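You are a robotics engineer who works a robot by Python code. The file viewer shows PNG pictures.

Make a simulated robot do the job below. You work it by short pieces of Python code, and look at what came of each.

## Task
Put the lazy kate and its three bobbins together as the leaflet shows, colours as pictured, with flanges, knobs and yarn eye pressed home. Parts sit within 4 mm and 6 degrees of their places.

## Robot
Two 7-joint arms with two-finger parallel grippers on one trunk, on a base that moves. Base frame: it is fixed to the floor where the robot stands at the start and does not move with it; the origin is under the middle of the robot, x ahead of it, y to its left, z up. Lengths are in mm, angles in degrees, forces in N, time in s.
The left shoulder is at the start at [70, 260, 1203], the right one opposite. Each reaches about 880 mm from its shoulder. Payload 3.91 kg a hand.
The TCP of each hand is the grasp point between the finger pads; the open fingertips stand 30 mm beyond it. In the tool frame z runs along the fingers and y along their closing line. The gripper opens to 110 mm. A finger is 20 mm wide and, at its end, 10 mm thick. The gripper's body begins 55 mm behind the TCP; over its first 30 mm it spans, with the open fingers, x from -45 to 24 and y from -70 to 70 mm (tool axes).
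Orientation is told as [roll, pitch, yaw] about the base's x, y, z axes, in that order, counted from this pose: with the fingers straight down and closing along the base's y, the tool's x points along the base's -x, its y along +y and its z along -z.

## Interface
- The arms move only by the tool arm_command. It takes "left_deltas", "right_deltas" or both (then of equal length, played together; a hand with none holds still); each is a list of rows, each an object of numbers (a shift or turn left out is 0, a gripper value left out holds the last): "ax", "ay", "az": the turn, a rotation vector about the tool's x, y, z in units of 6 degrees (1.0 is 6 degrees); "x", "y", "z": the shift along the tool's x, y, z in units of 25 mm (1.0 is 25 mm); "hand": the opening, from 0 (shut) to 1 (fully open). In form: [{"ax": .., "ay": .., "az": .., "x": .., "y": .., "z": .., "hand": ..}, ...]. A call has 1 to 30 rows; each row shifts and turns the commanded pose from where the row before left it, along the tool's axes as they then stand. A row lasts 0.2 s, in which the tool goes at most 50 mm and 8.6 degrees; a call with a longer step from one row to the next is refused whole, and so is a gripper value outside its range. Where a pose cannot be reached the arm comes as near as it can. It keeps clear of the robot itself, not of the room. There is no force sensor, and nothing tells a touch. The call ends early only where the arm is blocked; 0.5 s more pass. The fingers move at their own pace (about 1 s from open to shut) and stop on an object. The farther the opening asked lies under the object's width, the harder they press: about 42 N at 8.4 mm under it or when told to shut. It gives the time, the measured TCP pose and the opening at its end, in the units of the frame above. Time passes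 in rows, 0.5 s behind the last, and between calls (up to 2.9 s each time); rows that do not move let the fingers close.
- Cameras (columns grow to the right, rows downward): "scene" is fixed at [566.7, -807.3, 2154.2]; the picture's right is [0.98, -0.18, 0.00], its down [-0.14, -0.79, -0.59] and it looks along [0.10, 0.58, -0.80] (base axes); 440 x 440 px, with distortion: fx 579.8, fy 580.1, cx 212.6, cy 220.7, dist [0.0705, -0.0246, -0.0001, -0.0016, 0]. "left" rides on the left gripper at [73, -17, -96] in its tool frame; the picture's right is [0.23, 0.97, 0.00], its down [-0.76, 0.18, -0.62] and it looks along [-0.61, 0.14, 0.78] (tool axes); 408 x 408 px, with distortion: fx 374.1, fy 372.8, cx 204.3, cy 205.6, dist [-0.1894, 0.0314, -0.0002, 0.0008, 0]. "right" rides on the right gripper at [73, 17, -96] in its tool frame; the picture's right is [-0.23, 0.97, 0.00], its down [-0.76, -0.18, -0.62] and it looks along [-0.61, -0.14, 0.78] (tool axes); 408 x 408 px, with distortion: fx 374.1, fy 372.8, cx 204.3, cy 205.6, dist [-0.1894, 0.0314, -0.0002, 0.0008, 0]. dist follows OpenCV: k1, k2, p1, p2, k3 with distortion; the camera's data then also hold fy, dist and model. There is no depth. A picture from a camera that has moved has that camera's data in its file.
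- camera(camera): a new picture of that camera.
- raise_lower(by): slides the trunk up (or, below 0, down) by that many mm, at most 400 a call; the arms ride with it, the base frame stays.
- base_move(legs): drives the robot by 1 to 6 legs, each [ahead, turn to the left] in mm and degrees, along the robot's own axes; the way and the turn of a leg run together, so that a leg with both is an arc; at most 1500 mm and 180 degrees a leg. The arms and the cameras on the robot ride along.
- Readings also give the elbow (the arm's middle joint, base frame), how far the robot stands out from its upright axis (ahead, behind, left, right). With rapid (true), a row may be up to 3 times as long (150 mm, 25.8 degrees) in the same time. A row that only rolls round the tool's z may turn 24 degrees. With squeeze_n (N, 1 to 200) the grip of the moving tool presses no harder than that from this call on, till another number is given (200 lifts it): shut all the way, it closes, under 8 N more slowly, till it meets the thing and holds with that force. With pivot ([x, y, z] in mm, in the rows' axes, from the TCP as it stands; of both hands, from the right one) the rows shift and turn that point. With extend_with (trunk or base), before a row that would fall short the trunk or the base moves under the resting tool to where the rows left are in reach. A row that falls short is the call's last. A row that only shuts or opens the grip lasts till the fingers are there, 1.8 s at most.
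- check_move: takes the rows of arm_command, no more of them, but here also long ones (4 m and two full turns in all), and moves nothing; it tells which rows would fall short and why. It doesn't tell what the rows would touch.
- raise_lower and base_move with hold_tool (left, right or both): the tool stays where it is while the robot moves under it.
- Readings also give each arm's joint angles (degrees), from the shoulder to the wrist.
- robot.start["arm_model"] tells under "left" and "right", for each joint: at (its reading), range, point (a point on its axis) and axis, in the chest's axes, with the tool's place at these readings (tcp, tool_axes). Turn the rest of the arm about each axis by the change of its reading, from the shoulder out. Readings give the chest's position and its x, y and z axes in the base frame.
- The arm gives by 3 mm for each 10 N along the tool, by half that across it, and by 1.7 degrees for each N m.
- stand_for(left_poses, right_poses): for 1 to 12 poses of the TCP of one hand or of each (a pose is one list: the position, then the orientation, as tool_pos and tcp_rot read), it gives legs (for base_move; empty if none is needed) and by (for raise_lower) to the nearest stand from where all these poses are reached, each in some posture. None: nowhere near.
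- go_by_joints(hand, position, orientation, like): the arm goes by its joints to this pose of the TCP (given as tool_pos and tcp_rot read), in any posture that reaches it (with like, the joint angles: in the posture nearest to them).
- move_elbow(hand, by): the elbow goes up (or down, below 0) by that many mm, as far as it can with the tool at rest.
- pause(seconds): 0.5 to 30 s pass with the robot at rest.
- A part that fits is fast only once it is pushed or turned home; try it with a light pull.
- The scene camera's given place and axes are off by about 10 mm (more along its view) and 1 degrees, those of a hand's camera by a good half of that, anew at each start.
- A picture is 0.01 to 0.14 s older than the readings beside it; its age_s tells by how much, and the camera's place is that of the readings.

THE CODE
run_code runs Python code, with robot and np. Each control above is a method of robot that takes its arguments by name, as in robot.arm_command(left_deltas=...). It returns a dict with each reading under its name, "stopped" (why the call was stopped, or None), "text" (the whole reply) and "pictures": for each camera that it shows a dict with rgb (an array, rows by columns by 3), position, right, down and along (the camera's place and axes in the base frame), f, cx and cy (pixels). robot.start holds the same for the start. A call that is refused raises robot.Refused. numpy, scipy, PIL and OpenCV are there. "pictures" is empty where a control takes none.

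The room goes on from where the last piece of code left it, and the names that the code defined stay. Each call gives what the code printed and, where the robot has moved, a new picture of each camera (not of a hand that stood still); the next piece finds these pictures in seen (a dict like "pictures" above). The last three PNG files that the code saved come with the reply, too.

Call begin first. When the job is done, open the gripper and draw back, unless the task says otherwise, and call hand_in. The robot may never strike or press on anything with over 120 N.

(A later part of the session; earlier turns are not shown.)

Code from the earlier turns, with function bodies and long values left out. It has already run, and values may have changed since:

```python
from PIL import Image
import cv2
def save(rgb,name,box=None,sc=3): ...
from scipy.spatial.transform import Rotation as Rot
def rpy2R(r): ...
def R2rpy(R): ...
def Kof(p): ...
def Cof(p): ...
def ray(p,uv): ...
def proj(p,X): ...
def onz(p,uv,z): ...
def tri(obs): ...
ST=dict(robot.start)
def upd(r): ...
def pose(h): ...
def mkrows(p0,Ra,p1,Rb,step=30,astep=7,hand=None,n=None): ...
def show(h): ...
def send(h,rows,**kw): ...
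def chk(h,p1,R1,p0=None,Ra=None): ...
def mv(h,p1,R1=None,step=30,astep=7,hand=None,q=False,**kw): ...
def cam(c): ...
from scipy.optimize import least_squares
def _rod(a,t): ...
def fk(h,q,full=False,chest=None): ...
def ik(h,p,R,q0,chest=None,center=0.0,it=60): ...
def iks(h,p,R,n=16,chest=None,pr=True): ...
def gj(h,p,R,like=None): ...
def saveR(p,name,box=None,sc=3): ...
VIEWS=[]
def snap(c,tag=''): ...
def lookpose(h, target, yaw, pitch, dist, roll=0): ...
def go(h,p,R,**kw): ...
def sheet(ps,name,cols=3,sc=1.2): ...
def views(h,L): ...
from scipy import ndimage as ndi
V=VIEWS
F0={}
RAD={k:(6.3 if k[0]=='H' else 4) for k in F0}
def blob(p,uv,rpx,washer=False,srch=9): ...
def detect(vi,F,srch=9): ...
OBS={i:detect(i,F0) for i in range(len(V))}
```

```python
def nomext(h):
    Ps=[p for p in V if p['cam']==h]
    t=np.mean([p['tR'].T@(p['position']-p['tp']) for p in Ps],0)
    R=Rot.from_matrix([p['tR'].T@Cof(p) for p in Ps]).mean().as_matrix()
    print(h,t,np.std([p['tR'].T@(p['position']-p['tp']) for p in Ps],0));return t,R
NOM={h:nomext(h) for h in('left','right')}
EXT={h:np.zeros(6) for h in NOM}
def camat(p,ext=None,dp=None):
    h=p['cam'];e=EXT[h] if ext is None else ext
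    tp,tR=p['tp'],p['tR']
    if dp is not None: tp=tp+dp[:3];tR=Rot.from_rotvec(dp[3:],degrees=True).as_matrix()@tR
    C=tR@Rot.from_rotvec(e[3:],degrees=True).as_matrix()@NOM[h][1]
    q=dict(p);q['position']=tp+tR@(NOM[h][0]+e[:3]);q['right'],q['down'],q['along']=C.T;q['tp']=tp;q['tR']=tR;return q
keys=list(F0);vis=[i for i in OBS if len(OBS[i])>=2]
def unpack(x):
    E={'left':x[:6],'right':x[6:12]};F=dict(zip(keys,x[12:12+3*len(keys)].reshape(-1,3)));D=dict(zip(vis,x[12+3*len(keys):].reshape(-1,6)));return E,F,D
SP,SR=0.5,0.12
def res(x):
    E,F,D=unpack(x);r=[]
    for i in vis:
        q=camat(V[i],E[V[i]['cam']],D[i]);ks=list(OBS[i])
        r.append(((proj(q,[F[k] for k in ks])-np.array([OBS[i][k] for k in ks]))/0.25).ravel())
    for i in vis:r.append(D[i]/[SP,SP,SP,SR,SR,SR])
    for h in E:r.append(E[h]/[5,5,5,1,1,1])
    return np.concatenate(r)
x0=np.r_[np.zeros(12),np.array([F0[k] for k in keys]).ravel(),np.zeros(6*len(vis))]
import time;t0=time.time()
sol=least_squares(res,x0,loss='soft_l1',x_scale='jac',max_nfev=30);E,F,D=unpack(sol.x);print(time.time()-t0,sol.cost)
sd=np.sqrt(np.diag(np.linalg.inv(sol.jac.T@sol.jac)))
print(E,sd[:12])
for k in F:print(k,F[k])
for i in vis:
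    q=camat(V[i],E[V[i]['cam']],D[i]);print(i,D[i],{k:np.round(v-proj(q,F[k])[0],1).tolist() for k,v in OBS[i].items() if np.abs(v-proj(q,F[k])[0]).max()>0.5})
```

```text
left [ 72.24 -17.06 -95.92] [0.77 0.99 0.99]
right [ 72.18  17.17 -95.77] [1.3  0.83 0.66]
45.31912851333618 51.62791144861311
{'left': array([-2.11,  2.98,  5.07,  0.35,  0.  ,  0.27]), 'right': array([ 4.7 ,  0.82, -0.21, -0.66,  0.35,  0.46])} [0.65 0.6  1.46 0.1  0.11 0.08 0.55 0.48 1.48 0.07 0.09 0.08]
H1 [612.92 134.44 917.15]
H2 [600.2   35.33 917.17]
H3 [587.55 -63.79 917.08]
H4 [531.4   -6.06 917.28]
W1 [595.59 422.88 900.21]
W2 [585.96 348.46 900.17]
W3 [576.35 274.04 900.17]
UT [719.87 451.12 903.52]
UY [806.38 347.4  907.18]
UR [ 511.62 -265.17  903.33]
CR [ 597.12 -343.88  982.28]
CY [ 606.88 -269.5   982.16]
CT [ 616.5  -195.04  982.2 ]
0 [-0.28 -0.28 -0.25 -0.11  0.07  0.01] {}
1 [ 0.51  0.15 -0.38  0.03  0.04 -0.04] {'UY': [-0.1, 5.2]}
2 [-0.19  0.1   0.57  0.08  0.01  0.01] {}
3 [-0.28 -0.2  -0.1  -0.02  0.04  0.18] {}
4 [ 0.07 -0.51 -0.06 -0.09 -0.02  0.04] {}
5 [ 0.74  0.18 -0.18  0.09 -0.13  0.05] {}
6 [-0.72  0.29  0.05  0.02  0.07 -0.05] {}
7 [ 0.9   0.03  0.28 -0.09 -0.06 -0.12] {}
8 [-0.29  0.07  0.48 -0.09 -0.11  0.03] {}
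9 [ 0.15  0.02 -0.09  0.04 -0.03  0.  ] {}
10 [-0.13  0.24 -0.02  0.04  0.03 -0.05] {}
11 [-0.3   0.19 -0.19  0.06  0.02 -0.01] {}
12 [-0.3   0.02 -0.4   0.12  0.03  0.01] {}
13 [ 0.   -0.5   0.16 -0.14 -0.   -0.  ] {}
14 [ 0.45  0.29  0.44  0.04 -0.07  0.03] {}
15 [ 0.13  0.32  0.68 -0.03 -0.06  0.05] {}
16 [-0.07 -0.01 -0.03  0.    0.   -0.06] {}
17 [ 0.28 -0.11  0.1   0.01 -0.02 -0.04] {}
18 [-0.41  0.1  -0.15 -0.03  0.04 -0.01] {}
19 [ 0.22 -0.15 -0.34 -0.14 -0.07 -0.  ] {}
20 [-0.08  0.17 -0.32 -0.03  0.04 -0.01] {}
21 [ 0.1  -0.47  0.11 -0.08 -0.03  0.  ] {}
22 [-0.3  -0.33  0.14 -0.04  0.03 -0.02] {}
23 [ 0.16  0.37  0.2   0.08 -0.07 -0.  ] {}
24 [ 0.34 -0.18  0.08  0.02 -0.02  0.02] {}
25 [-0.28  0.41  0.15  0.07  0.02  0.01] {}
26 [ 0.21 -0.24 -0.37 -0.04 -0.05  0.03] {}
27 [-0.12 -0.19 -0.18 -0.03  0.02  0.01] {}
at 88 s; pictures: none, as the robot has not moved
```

```python
EXT={h:E[h].copy() for h in E};F1={k:v.copy() for k,v in F.items()};DP={i:D[i].copy() for i in D}
r=robot.camera(camera='right');print([k for k in r]);print(r['text'])
for i in vis:
    p=V[i];h=p['cam'];tR2=Cof(p)@NOM[h][1].T;tp2=p['position']-tR2@NOM[h][0]
    pf,Rf=fk(h,p['q'],chest=p['chest'])
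    print(i,'fit',D[i][:3],'pic',tp2-p['tp'],'fk',pf-p['tp'],'| rot fit',D[i][3:],'pic',Rot.from_matrix(tR2@p['tR'].T).as_rotvec(degrees=True),'fk',Rot.from_matrix(Rf@p['tR'].T).as_rotvec(degrees=True))
```

```text
['stopped', 'text', 'taken', 'pictures']
taken
0 fit [-0.28 -0.28 -0.25] pic [-0.42 -0.37 -0.59] fk [-0.74 -1.22 -1.32] | rot fit [-0.11  0.07  0.01] pic [ 0.03 -0.08 -0.04] fk [-0.03 -0.06  0.02]
1 fit [ 0.51  0.15 -0.38] pic [1.63 0.9  0.29] fk [ 0.52  0.71 -0.32] | rot fit [ 0.03  0.04 -0.04] pic [-0.02 -0.03 -0.01] fk [-0.05 -0.01  0.07]
2 fit [-0.19  0.1   0.57] pic [1.21 0.13 1.58] fk [-0.53  0.27  0.87] | rot fit [0.08 0.01 0.01] pic [ 0.1  -0.07  0.08] fk [ 0.15 -0.    0.1 ]
3 fit [-0.28 -0.2  -0.1 ] pic [ 0.28 -0.65 -0.4 ] fk [-1.13 -1.19 -0.33] | rot fit [-0.02  0.04  0.18] pic [-0.06  0.01  0.14] fk [ 0.02 -0.1   0.21]
4 fit [ 0.07 -0.51 -0.06] pic [ 1.6  -0.13 -0.61] fk [-0.44 -1.53 -0.28] | rot fit [-0.09 -0.02  0.04] pic [-0.02 -0.    0.05] fk [0.04 0.01 0.11]
5 fit [ 0.74  0.18 -0.18] pic [ 1.82  0.03 -1.86] fk [ 0.33 -0.4  -0.49] | rot fit [ 0.09 -0.13  0.05] pic [ 0.06  0.01 -0.01] fk [ 0.11 -0.11  0.02]
6 fit [-0.72  0.29  0.05] pic [-1.96 -0.14  0.55] fk [-1.55 -0.4   0.81] | rot fit [ 0.02  0.07 -0.05] pic [-0.02 -0.06 -0.08] fk [-0.02 -0.07 -0.08]
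7 fit [0.9  0.03 0.28] pic [0.73 0.43 1.5 ] fk [1.14 1.32 0.11] | rot fit [-0.09 -0.06 -0.12] pic [-0.04  0.07 -0.19] fk [-0.03  0.13 -0.05]
8 fit [-0.29  0.07  0.48] pic [ 0.84  0.85 -0.12] fk [-1.29 -0.88 -0.01] | rot fit [-0.09 -0.11  0.03] pic [ 0.01 -0.04 -0.01] fk [-0.04 -0.07  0.06]
9 fit [ 0.15  0.02 -0.09] pic [ 0.94  1.01 -0.13] fk [ 0.47 -0.16 -0.46] | rot fit [ 0.04 -0.03  0.  ] pic [0.04 0.06 0.01] fk [-0.05  0.14 -0.05]
10 fit [-0.13  0.24 -0.02] pic [0.09 0.17 1.46] fk [-0.07  1.06  0.58] | rot fit [ 0.04  0.03 -0.05] pic [ 0.05  0.06 -0.11] fk [ 0.05  0.05 -0.03]
11 fit [-0.3   0.19 -0.19] pic [-1.28 -0.45 -1.3 ] fk [-1.55  0.33 -0.75] | rot fit [ 0.06  0.02 -0.01] pic [ 0.06 -0.16 -0.  ] fk [ 0.03 -0.12  0.03]
12 fit [-0.3   0.02 -0.4 ] pic [-0.39  0.2  -0.95] fk [-1.89 -0.13 -1.26] | rot fit [0.12 0.03 0.01] pic [ 0.13 -0.02  0.06] fk [0.07 0.02 0.04]
13 fit [ 0.   -0.5   0.16] pic [ 0.44 -0.21  0.33] fk [-0.37 -1.14  0.02] | rot fit [-0.14 -0.   -0.  ] pic [-0.1  -0.09  0.02] fk [-0.06  0.04  0.04]
14 fit [0.45 0.29 0.44] pic [1.04 0.43 0.15] fk [-0.31  0.3   1.13] | rot fit [ 0.04 -0.07  0.03] pic [ 0.13 -0.    0.05] fk [0.01 0.05 0.04]
15 fit [0.13 0.32 0.68] pic [-1.88  1.2   1.  ] fk [-0.11  0.27  0.64] | rot fit [-0.03 -0.06  0.05] pic [ 0.03  0.05 -0.03] fk [0.06 0.02 0.12]
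16 fit [-0.07 -0.01 -0.03] pic [-2.2   0.68  0.11] fk [-0.72  0.06 -1.34] | rot fit [ 0.    0.   -0.06] pic [-0.05  0.1  -0.13] fk [-0.07 -0.01 -0.14]
17 fit [ 0.28 -0.11  0.1 ] pic [-0.16  0.37  0.44] fk [-0.18  0.15 -0.89] | rot fit [ 0.01 -0.02 -0.04] pic [ 0.11  0.03 -0.06] fk [ 0.03 -0.    0.04]
18 fit [-0.41  0.1  -0.15] pic [-1.75  0.87  0.7 ] fk [-1.33  0.61 -1.  ] | rot fit [-0.03  0.04 -0.01] pic [-0.13  0.03  0.02] fk [-0.05  0.08  0.05]
19 fit [ 0.22 -0.15 -0.34] pic [-1.12  0.65 -0.69] fk [ 0.07  0.89 -0.28] | rot fit [-0.14 -0.07 -0.  ] pic [-0.11 -0.09 -0.03] fk [-0.11 -0.1   0.01]
20 fit [-0.08  0.17 -0.32] pic [-1.39  0.78 -0.98] fk [-0.16  1.52 -1.37] | rot fit [-0.03  0.04 -0.01] pic [-0.01  0.09  0.  ] fk [ 0.15  0.1  -0.02]
21 fit [ 0.1  -0.47  0.11] pic [-1.46 -0.22  0.14] fk [ 0.3  -0.36  0.67] | rot fit [-0.08 -0.03  0.  ] pic [ 0.01 -0.02  0.04] fk [-0.09 -0.05 -0.03]
22 fit [-0.3  -0.33  0.14] pic [-2.46 -1.05  0.68] fk [-1.34 -0.48  0.49] | rot fit [-0.04  0.03 -0.02] pic [0.04 0.03 0.02] fk [ 0.01 -0.01  0.06]
23 fit [0.16 0.37 0.2 ] pic [ 0.59  0.76 -0.43] fk [ 0.1  -0.72  0.73] | rot fit [ 0.08 -0.07 -0.  ] pic [ 0.02 -0.02  0.03] fk [-0.    0.06 -0.  ]
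24 fit [ 0.34 -0.18  0.08] pic [-1.28  0.69  0.22] fk [-0.06 -0.02  0.2 ] | rot fit [ 0.02 -0.02  0.02] pic [0.04 0.02 0.1 ] fk [-0.07  0.03  0.03]
25 fit [-0.28  0.41  0.15] pic [-0.67  0.18 -1.35] fk [-0.64 -0.26  0.29] | rot fit [0.07 0.02 0.01] pic [ 0.11 -0.02  0.04] fk [ 0.04 -0.06  0.02]
26 fit [ 0.21 -0.24 -0.37] pic [-0.02  0.48 -0.71] fk [ 0.07  0.35 -1.64] | rot fit [-0.04 -0.05  0.03] pic [ 0.04 -0.04  0.02] fk [-0.01 -0.02  0.12]
27 fit [-0.12 -0.19 -0.18] pic [-1.   -0.24  0.5 ] fk [-1.5  -1.16 -1.47] | rot fit [-0.03  0.02  0.01] pic [-0.01  0.14 -0.04] fk [-0.03  0.07  0.06]
at 88 s; pictures: none, as the robot has not moved
```

```python
from PIL import ImageDraw
C={i:camat(V[i],None,DP.get(i)) for i in range(len(V))}
def ortho(q,cx,cy,z,hw,hh=None,s=6,grid=10):
    # picture up = +x, picture left = +y
    hh=hh or hw
    ys=cy+hw-(np.arange(int(2*hw*s))+.5)/s;xs=cx+hh-(np.arange(int(2*hh*s))+.5)/s
    Y,X=np.meshgrid(ys,xs);Pw=np.stack([X,Y,np.full_like(X,z)],-1)
    uv=fproj(q,Pw).astype(np.float32)
    im=Image.fromarray(cv2.remap(np.asarray(q['rgb']).astype(np.uint8),uv[...,0],uv[...,1],cv2.INTER_CUBIC))
    if grid:
        d=ImageDraw.Draw(im,'RGBA')
        for y in np.arange(np.ceil((cy-hw)/grid)*grid,cy+hw,grid):
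            u=(cy+hw-y)*s;d.line([(u,0),(u,im.height)],fill=(0,255,0,70));d.text((u+2,2),str(int(y)),fill=(255,255,0))
        for x in np.arange(np.ceil((cx-hh)/grid)*grid,cx+hh,grid):
            v=(cx+hh-x)*s;d.line([(0,v),(im.width,v)],fill=(0,255,0,70));d.text((2,v+1),str(int(x)),fill=(255,255,0))
    return im
def fproj(q,Pw):
    Y=(np.asarray(Pw,float)-q['position'])@Cof(q);x=Y[...,0]/Y[...,2];y=Y[...,1]/Y[...,2];k1,k2,p1,p2,_=q['dist'];r2=x*x+y*y;f=1+k1*r2+k2*r2*r2
    return np.stack([q['f']*(x*f+2*p1*x*y+p2*(r2+2*x*x))+q['cx'],q['fy']*(y*f+p1*(r2+2*y*y)+2*p2*x*y)+q['cy']],-1)
def tile(ims,name,cols=2):
    w=max(i.width for i in ims);h=max(i.height for i in ims);rows=(len(ims)+cols-1)//cols;S=Image.new('RGB',(w*cols,h*rows))
    for i,im in enumerate(ims):S.paste(im,(i%cols*w,i//cols*h))
    S.save(name)
print('rod tip',tri([(C[11],((1226-978)/1.2,297/1.2)),(C[14],(132,188)),(C[16],((854-489)/1.2,133/1.2)),(C[20],((1100-978)/1.2,(728-489)/1.2))]))
tile([ortho(C[i],715,90,900,85,55,s=5) for i in (11,14,20,13)],'a.png')
tile([ortho(C[i],705,-105,902,65,30,s=6) for i in (27,17,20,15)],'b.png')
```

```text
rod tip (array([699.86,  21.68, 904.12]), [0.62, 1.26, 0.75, 1.25])
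at 88 s; pictures: a.png, b.png
```

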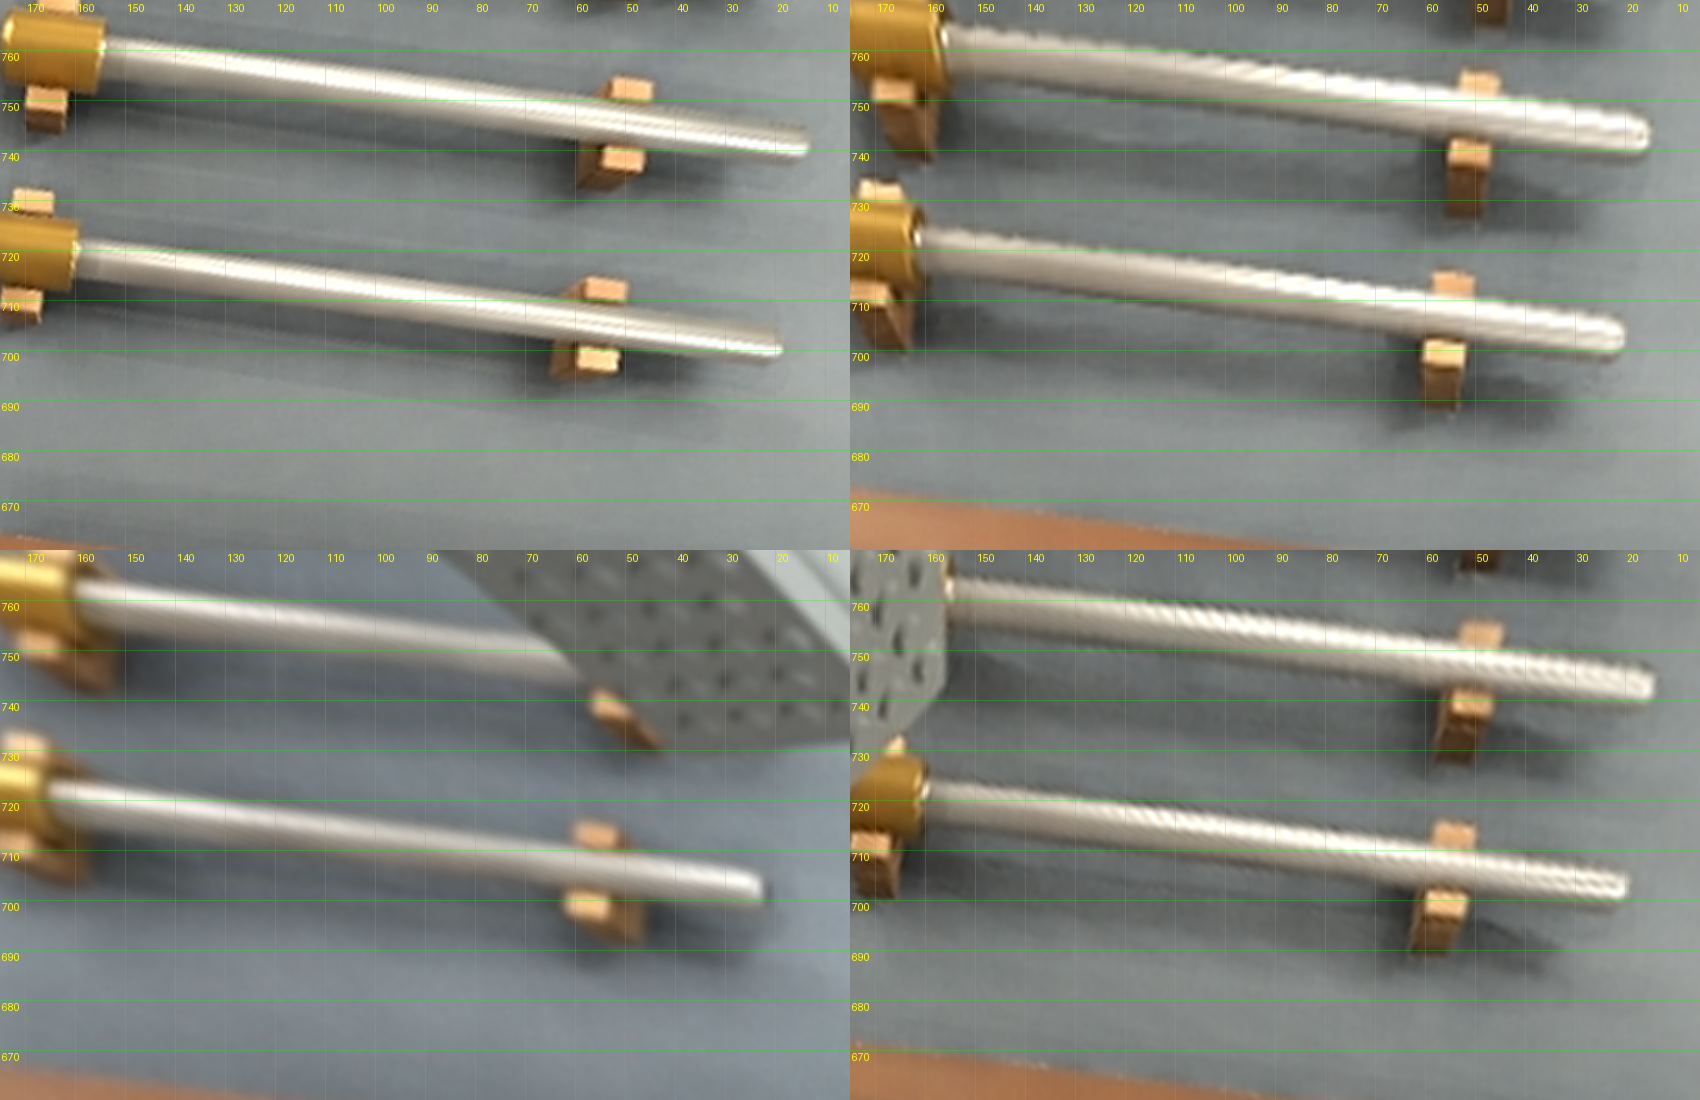

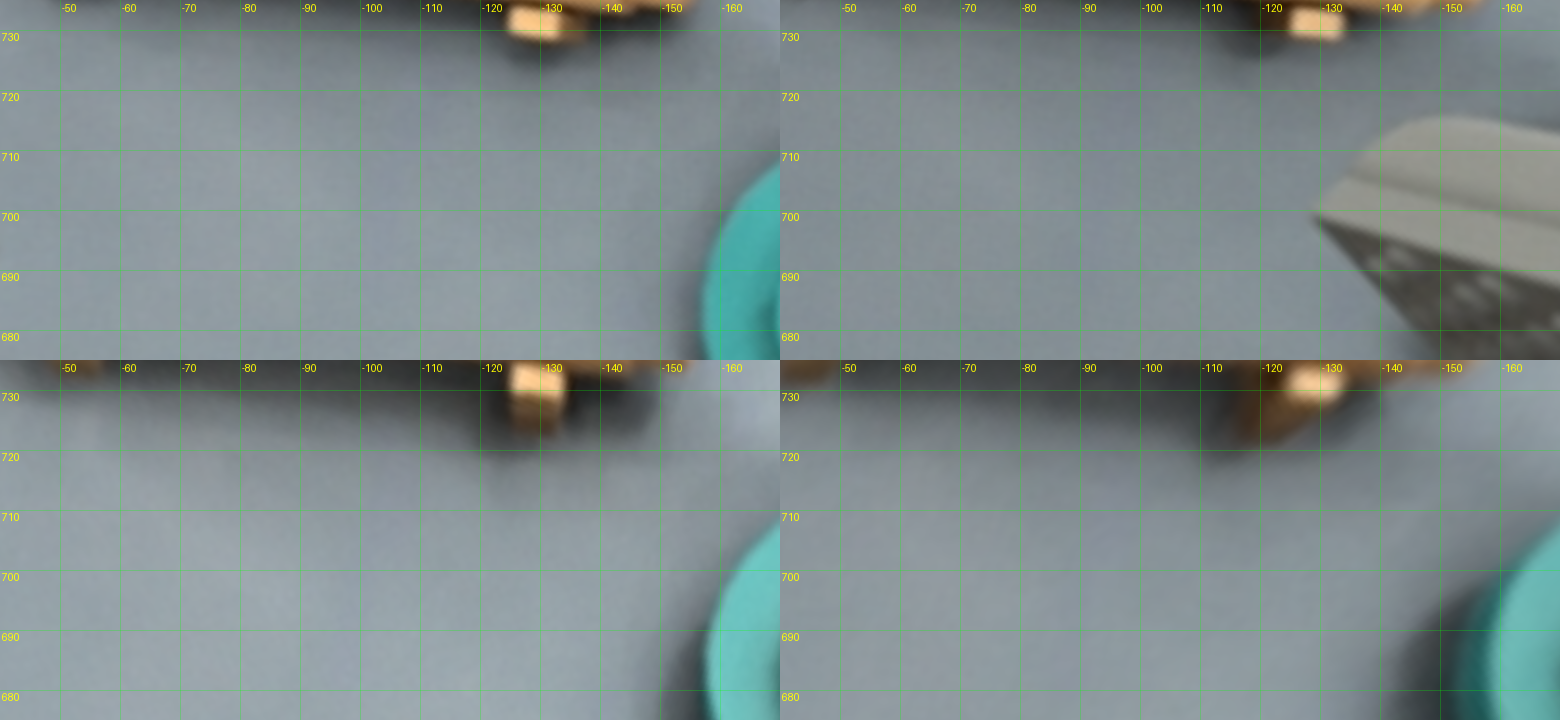

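```python
tile([ortho(C[i],748,100,903,95,62,s=5) for i in (11,14)]+[ortho(C[i],745,-90,903,95,25,s=5) for i in (27,17,20,15)],'a.png')
tile([ortho(C[i],585,35,917.2,175,90,s=3,grid=20) for i in (12,20)],'b.png',cols=1)
save(V[8]['rgb'],'c.png',(40,100,320,320),5)
```

```text
at 88 s; pictures: a.png, b.png, c.png
```

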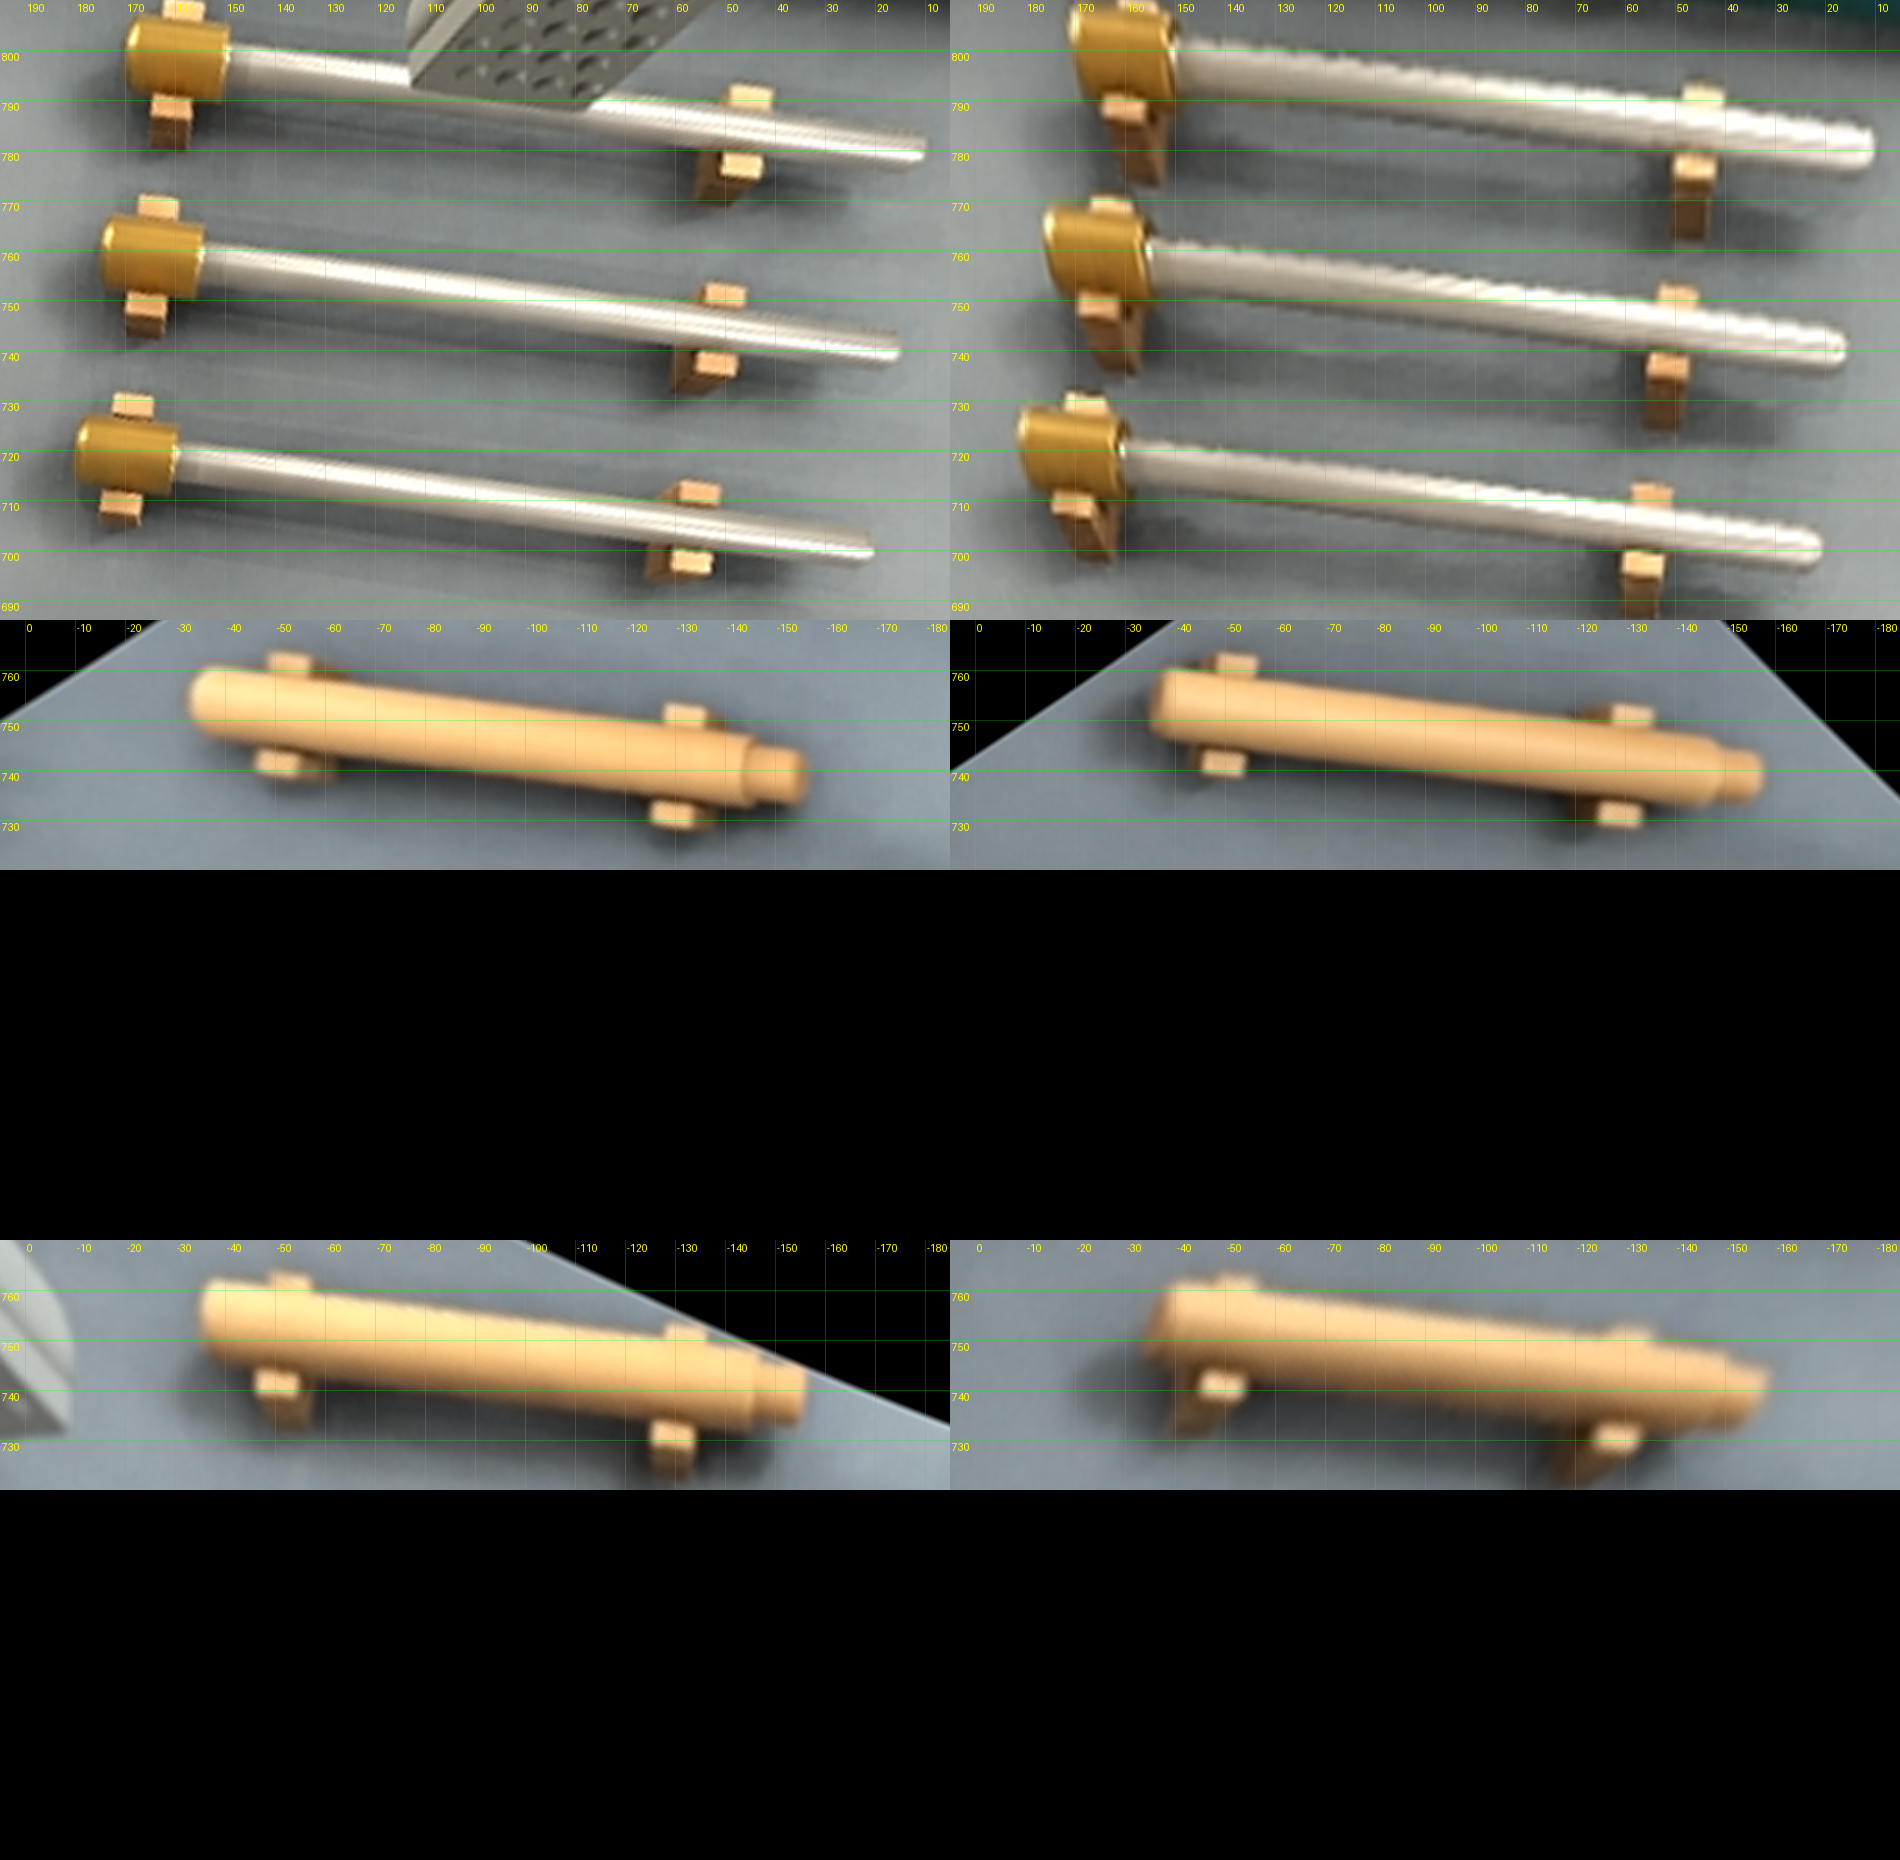

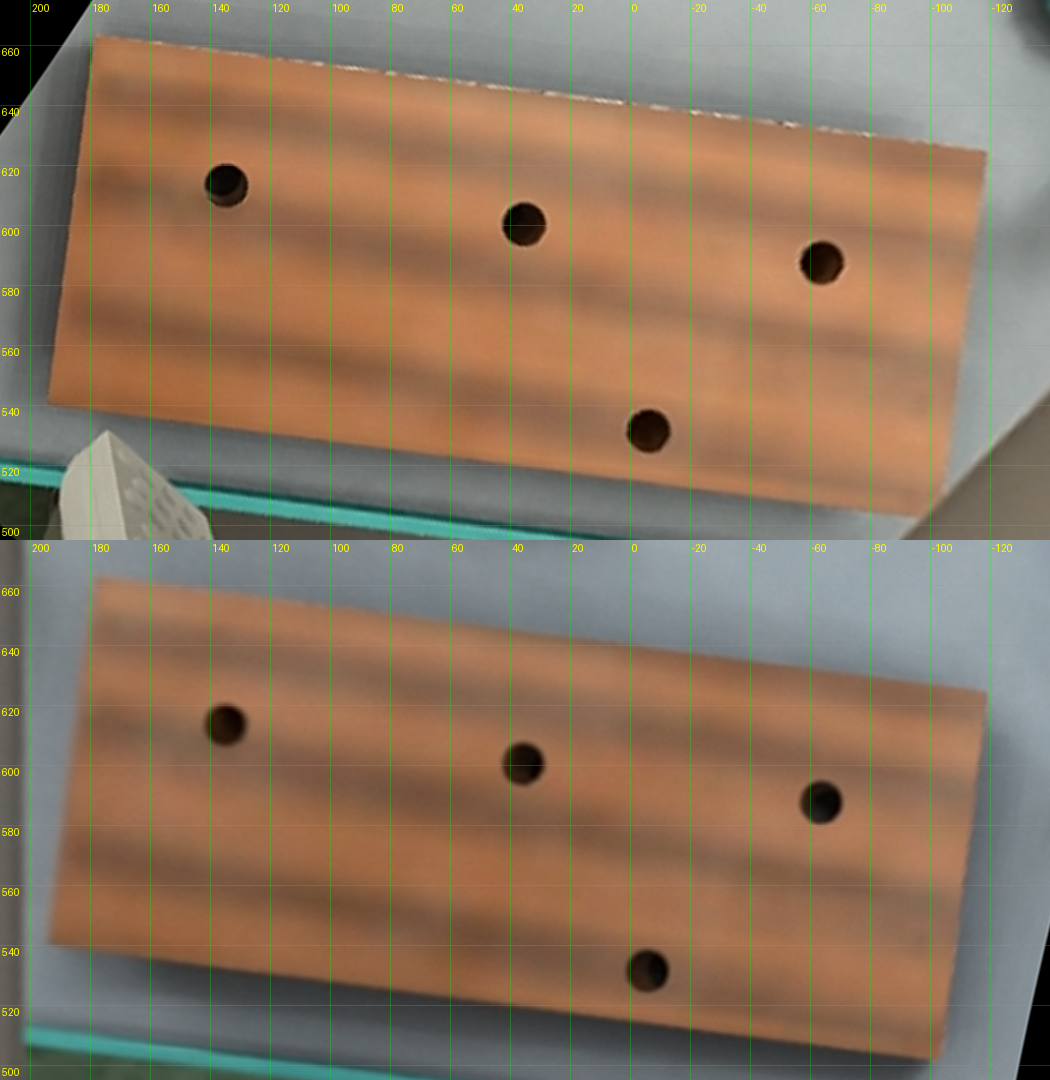

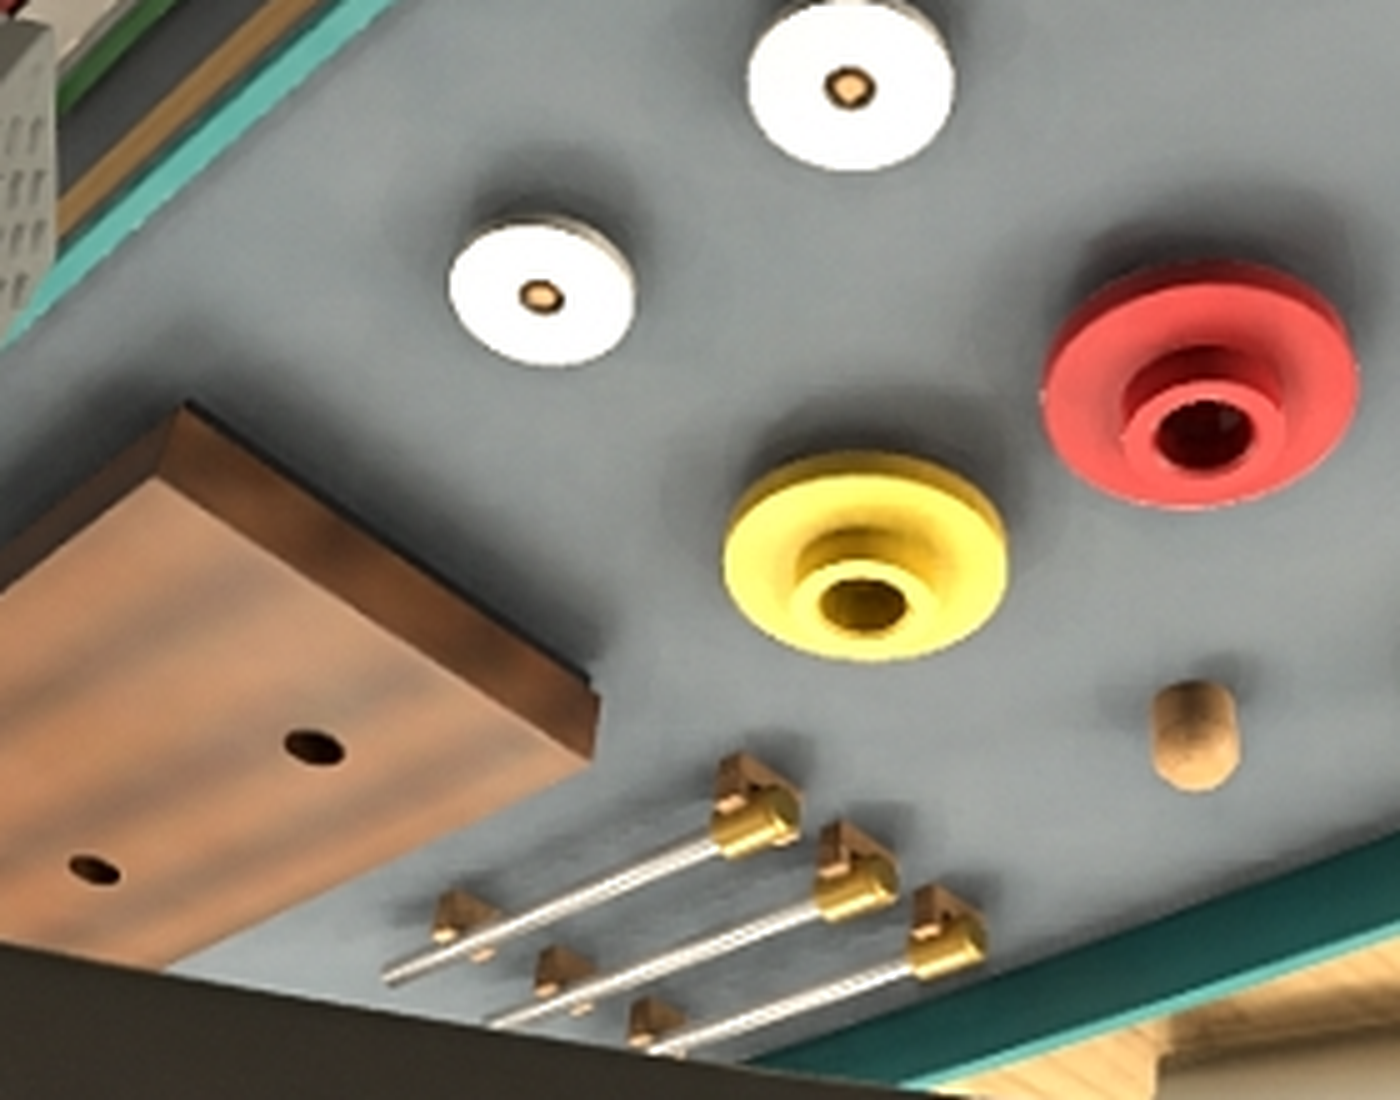

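```python
QN=[112,20,-122,85,-65,20,60]
def best(h,p,r,chest):
    R=rpy2R(r);b=None
    for q0 in ([112,20,-122,85,-65,20,60],[90,40,-80,90,-60,-20,100],[112,20,-122,85,-65,20,-90]):
        q,e,m=ik(h,p,R,q0,chest,center=0.3,it=40)
        if e<1 and (b is None or m>b[1]):b=(q,m)
    return b
T=[('right',[715,105,920],[0,45,-97]),('right',[795,95,920],[0,45,-97]),('right',[795,95,920],[0,30,-97]),
('right',[595,120,970],[0,-45,40]),('right',[570,-75,970],[0,-45,40]),('right',[595,120,970],[0,-60,40]),
('left',[806,350,922],[0,0,-60]),('left',[720,451,922],[0,0,-60]),('left',[588,-64,950],[0,0,-60]),('left',[588,-64,1100],[0,0,-60]),
('right',[613,134,950],[0,0,60]),('right',[613,134,1170],[0,0,60]),('right',[470,-265,925],[0,0,30]),('left',[735,-90,920],[0,45,83]),('left',[735,-90,920],[0,0,-97])]
for ch in ([120,0,1230],[120,0,1320],[150,0,1280]):
    print(ch)
    for h,p,r in T:
        b=best(h,p,r,ch);print('  ',h,p,r,None if b is None else (np.round(b[0]),round(b[1])))
print(onz(C[12],(5/1.2,(556-489)/1.2),905),onz(C[22],(300/1.2,50/1.2),889))
```

```text
[120, 0, 1230]
   right [715, 105, 920] [0, 45, -97] (array([  79.,    7.,  -96.,   71.,  -37.,    7., -108.]), 30)
   right [795, 95, 920] [0, 45, -97] (array([  84.,   -3., -111.,   45.,  -27.,   30., -107.]), 20)
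   right [795, 95, 920] [0, 30, -97] (array([  89.,  -13., -123.,   33.,  -36.,   38., -103.]), 10)
   right [595, 120, 970] [0, -45, 40] (array([ 87.,  -2., -98., 109., -65., -47., 152.]), 19)
   right [570, -75, 970] [0, -45, 40] (array([  91.,   28., -107.,  137.,  -52.,  -51.,  143.]), 7)
   right [595, 120, 970] [0, -60, 40] (array([ 64.,   8., -86., 115., -34., -70., 103.]), 29)
   left [806, 350, 922] [0, 0, -60] (array([  94.,   15., -132.,   37.,  -66.,   34.,   57.]), 15)
   left [720, 451, 922] [0, 0, -60] (array([  99.,   40., -122.,   67.,  -68.,   16.,   58.]), 16)
   left [588, -64, 950] [0, 0, -60] (array([ 103.,  -12., -113.,   87.,  -65.,   15.,  129.]), 11)
   left [588, -64, 1100] [0, 0, -60] (array([ 124.,  -10., -111.,   88.,  -63.,   34.,  131.]), 13)
   right [613, 134, 950] [0, 0, 60] None
   right [613, 134, 1170] [0, 0, 60] None
   right [470, -265, 925] [0, 0, 30] (array([ 106.,   38., -126.,  141.,  -64.,  -11.,  157.]), 3)
   left [735, -90, 920] [0, 45, 83] (array([  83.,    2., -105.,   56.,  -36.,   31., -120.]), 25)
   left [735, -90, 920] [0, 0, -97] None
[120, 0, 1320]
   right [715, 105, 920] [0, 45, -97] (array([  71.,    3., -100.,   60.,  -31.,   10., -117.]), 26)
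   right [795, 95, 920] [0, 45, -97] (array([  74.,  -11., -122.,   25.,  -16.,   40., -105.]), 12)
   right [795, 95, 920] [0, 30, -97] None
   right [595, 120, 970] [0, -45, 40] (array([ 56.,   4., -80., 102., -52., -63., 108.]), 27)
   right [570, -75, 970] [0, -45, 40] (array([ 55.,  35., -82., 127., -44., -57., 102.]), 17)
   right [595, 120, 970] [0, -60, 40] (array([ 53.,  10., -99., 106.,  14., -62.,  62.]), 33)
   left [806, 350, 922] [0, 0, -60] (array([  84.,   11., -141.,   27.,  -53.,   41.,   63.]), 6)
   left [720, 451, 922] [0, 0, -60] (array([  85.,   38., -114.,   58.,  -64.,   11.,   53.]), 20)
   left [588, -64, 950] [0, 0, -60] (array([  90.,  -12., -114.,   79.,  -67.,    4.,  122.]), 11)
   left [588, -64, 1100] [0, 0, -60] (array([ 112.,  -11., -112.,   89.,  -64.,   22.,  131.]), 12)
   right [613, 134, 950] [0, 0, 60] None
   right [613, 134, 1170] [0, 0, 60] None
   right [470, -265, 925] [0, 0, 30] (array([  87.,   39., -121.,  131.,  -65.,  -23.,  148.]), 13)
   left [735, -90, 920] [0, 45, 83] (array([  75.,   -4., -112.,   42.,  -29.,   36., -125.]), 19)
   left [735, -90, 920] [0, 0, -97] None
[150, 0, 1280]
   right [715, 105, 920] [0, 45, -97] (array([  73.,    8.,  -97.,   75.,  -34.,    2., -111.]), 31)
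   right [795, 95, 920] [0, 45, -97] (array([  77.,    0., -102.,   49.,  -33.,   21., -116.]), 23)
   right [795, 95, 920] [0, 30, -97] (array([  83.,   -9., -114.,   41.,  -41.,   25., -109.]), 14)
   right [595, 120, 970] [0, -45, 40] (array([ 75.,  -3., -96., 109., -67., -57., 148.]), 17)
   right [570, -75, 970] [0, -45, 40] (array([  79.,   29., -106.,  137.,  -48.,  -61.,  133.]), 7)
   right [595, 120, 970] [0, -60, 40] (array([  63.,    8., -105.,  114.,    8.,  -72.,   76.]), 30)
   left [806, 350, 922] [0, 0, -60] (array([  90.,   23., -120.,   49.,  -66.,   19.,   60.]), 18)
   left [720, 451, 922] [0, 0, -60] (array([  92.,   45., -117.,   73.,  -66.,    9.,   60.]), 18)
   left [588, -64, 950] [0, 0, -60] (array([  96.,  -12., -113.,   90.,  -66.,    6.,  132.]), 11)
   left [588, -64, 1100] [0, 0, -60] (array([ 118.,  -10., -109.,   96.,  -63.,   25.,  137.]), 13)
   right [613, 134, 950] [0, 0, 60] None
   right [613, 134, 1170] [0, 0, 60] (array([ 127.,  -22., -113.,   74.,  -63.,   43.,  129.]), 1)
   right [470, -265, 925] [0, 0, 30] (array([  96.,   36., -128.,  141.,  -63.,  -23.,  158.]), 3)
   left [735, -90, 920] [0, 45, 83] (array([  78.,    4., -104.,   61.,  -35.,   24., -123.]), 27)
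   left [735, -90, 920] [0, 0, -97] None
[520.17 233.77 905.  ] [ 438.52 -191.82  889.  ]
at 88 s; pictures: none, as the robot has not moved
```

```python
mv('right',[560,-220,1200],rpy2R([0,0,150]))
save(V[18]['rgb'],'a.png',(100,180,400,350),4)
q=C[26];print(ST['stands out'],ST['robot x, y, heading'])
S0=robot.start['pictures']['right']
for z in (0,100,200):print(z,onz(S0,(200,7),z),onz(S0,(400,2),z))
for uv in [(175/1.2,(770-489)/1.2),(345/1.2,(760-489)/1.2)]:print(onz(C[18],uv,250))
print(robot.stand_for(right_poses=[[795,95,920,0,45,-97]],left_poses=[[806,350,922,0,0,-60]])['text'])
```

```text
right pos [ 559.3 -221.2 1199.4] rot [ -0.3   0.2 150.2] open 110.3 J [ 122.2   23.7 -118.9   93.3  -73.2   28.1    6.1] elb [ 378.1 -387.6 1502.6]
[639.0, 284.0, 559.0, 466.0] [-1.0, -1.2, 0.0]
0 [ 464.88 -241.08    0.  ] [567.45 450.98   0.  ]
100 [ 449.52 -236.65  100.  ] [544.45 403.76 100.  ]
200 [ 434.17 -232.22  200.  ] [521.44 356.54 200.  ]
[ 17.81 230.75 250.  ]
[ -54.5 -243.4  250. ]
legs: [[0.0, 45.0], [212.1, 0.0], [0.0, -45.0]]
by: -200.0
at 89 s; pictures: scene, right, a.png
```

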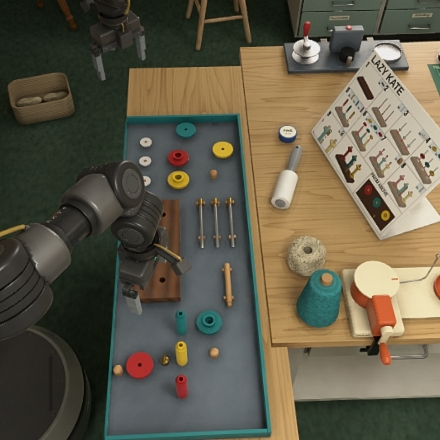

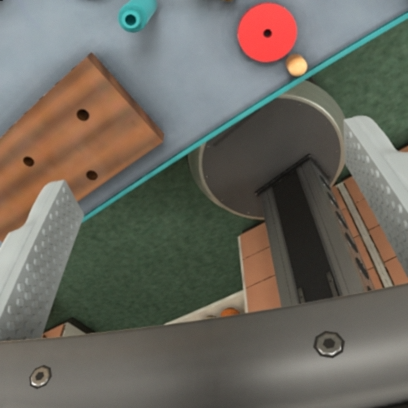

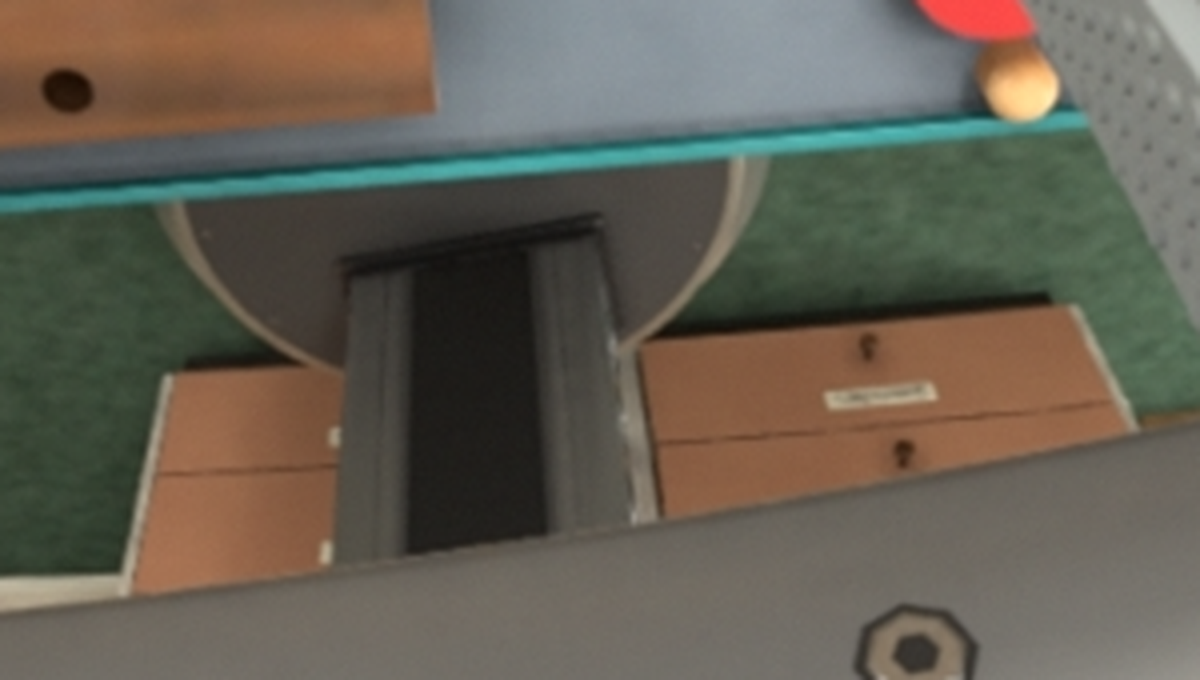

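```python
r=upd(robot.base_move(legs=[[125,0]]));r=upd(robot.raise_lower(by=-55));print(ST['robot x, y, heading'],ST['chest position']);show('left');show('right')
NOMT={h:NOM[h][0] for h in NOM}
def snap(c,tag='',ref=None):
    p=dict(cam(c));p['cam']=c;p['tag']=tag
    if c!='scene':
        p['tp'],p['tR']=pose(c);p['q']=np.array(ST[c+'_joint angles']);p['chest']=np.array(ST['chest position'])
    V.append(p);i=len(V)-1
    C[i]=camat(p) if c!='scene' else p
    return i
def loc(i,F,srch=7,sp=0.6,sr=0.1,pr=True):
    # refine the tool pose of view i from known holes
    p=V[i];keep=V[i];V[i]=C[i]
    ob=detect(i,F,srch);V[i]=keep
    if not ob: print('no features');return None
    ks=list(ob);U=np.array([ob[k] for k in ks]);X=np.array([F[k] for k in ks])
    f=lambda d:np.r_[((fproj(camat(p,None,d),X)-U)/0.25).ravel(),d/[sp,sp,sp,sr,sr,sr]]
    s=least_squares(f,np.zeros(6),loss='soft_l1');C[i]=camat(p,None,s.x)
    if pr:print('view',i,'corr',s.x,{k:np.round(v,1).tolist() for k,v in zip(ks,U-fproj(C[i],X))})
    return s.x
FH={k:F1[k] for k in('H1','H2','H3','H4')};FW={k:F1[k] for k in F1 if k!='UY'}
for yaw in (130,90):
    p,R=lookpose('right',[580,-50,917],yaw,0,340);mv('right',p,R);i=snap('right');loc(i,FW,sp=2,sr=.2)
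p,R=lookpose('left',[610,230,917],-80,0,380);mv('left',p,R);i=snap('left');loc(i,FW,sp=2,sr=.2)
```

```text
[124.6, 1.1, -0.1] [123.6, 0.6, 1267.6]
left pos [ 682.3  401.  1168.5] rot [  0.4  -0.2 -60.2] open 109.6 J [ 129.9   37.9 -132.5   85.7  -76.7   31.2   69.8] elb [ 448.3  473.3 1452.6]
right pos [ 682.9 -221.6 1144.8] rot [ -0.1   0.  150.2] open 110.3 J [ 122.3   23.4 -119.2   92.7  -73.2   28.7    5.7] elb [ 502.4 -384.5 1447.7]
right pos [ 619.4 -142.7 1111.3] rot [  0.   -0.1 129.9] open 110.3 J [ 118.9   19.2 -112.1  107.9  -70.1   22.3   47.4] elb [ 521.2 -358.9 1435.2]
view 28 corr [-0.87 -0.16 -0.23 -0.05  0.04  0.06] {'H1': [0.0, 0.1], 'H2': [-0.1, -0.1], 'H3': [0.1, 0.0], 'H4': [-0.1, -0.0]}
right pos [ 550.  -147.4 1113.6] rot [-0.2 -0.1 89.9] open 110.3 J [ 118.7   22.8 -105.9  124.6  -71.3   19.1  101.3] elb [ 514.3 -380.4 1435.3]
view 29 corr [-0.38 -0.42 -1.34 -0.06  0.03 -0.07] {'H1': [0.1, 0.1], 'H2': [-0.1, -0.0], 'H3': [0.0, -0.0], 'H4': [0.0, -0.0], 'CT': [-0.0, 0.0]}
left pos [ 552.3  339.7 1146.8] rot [  0.2   0.2 -79.9] open 109.6 J [ 135.5   47.6 -124.6  124.5  -74.6   24.4   81.2] elb [ 397.7  522.5 1451.1]
view 30 corr [ 0.95 -0.07  0.07  0.01 -0.06  0.08] {'H1': [0.0, -0.1], 'H2': [-0.0, -0.0], 'H4': [-0.0, 0.0], 'W2': [0.0, -0.0], 'W3': [0.0, 0.1]}
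at 97 s; pictures: scene, right, left
```

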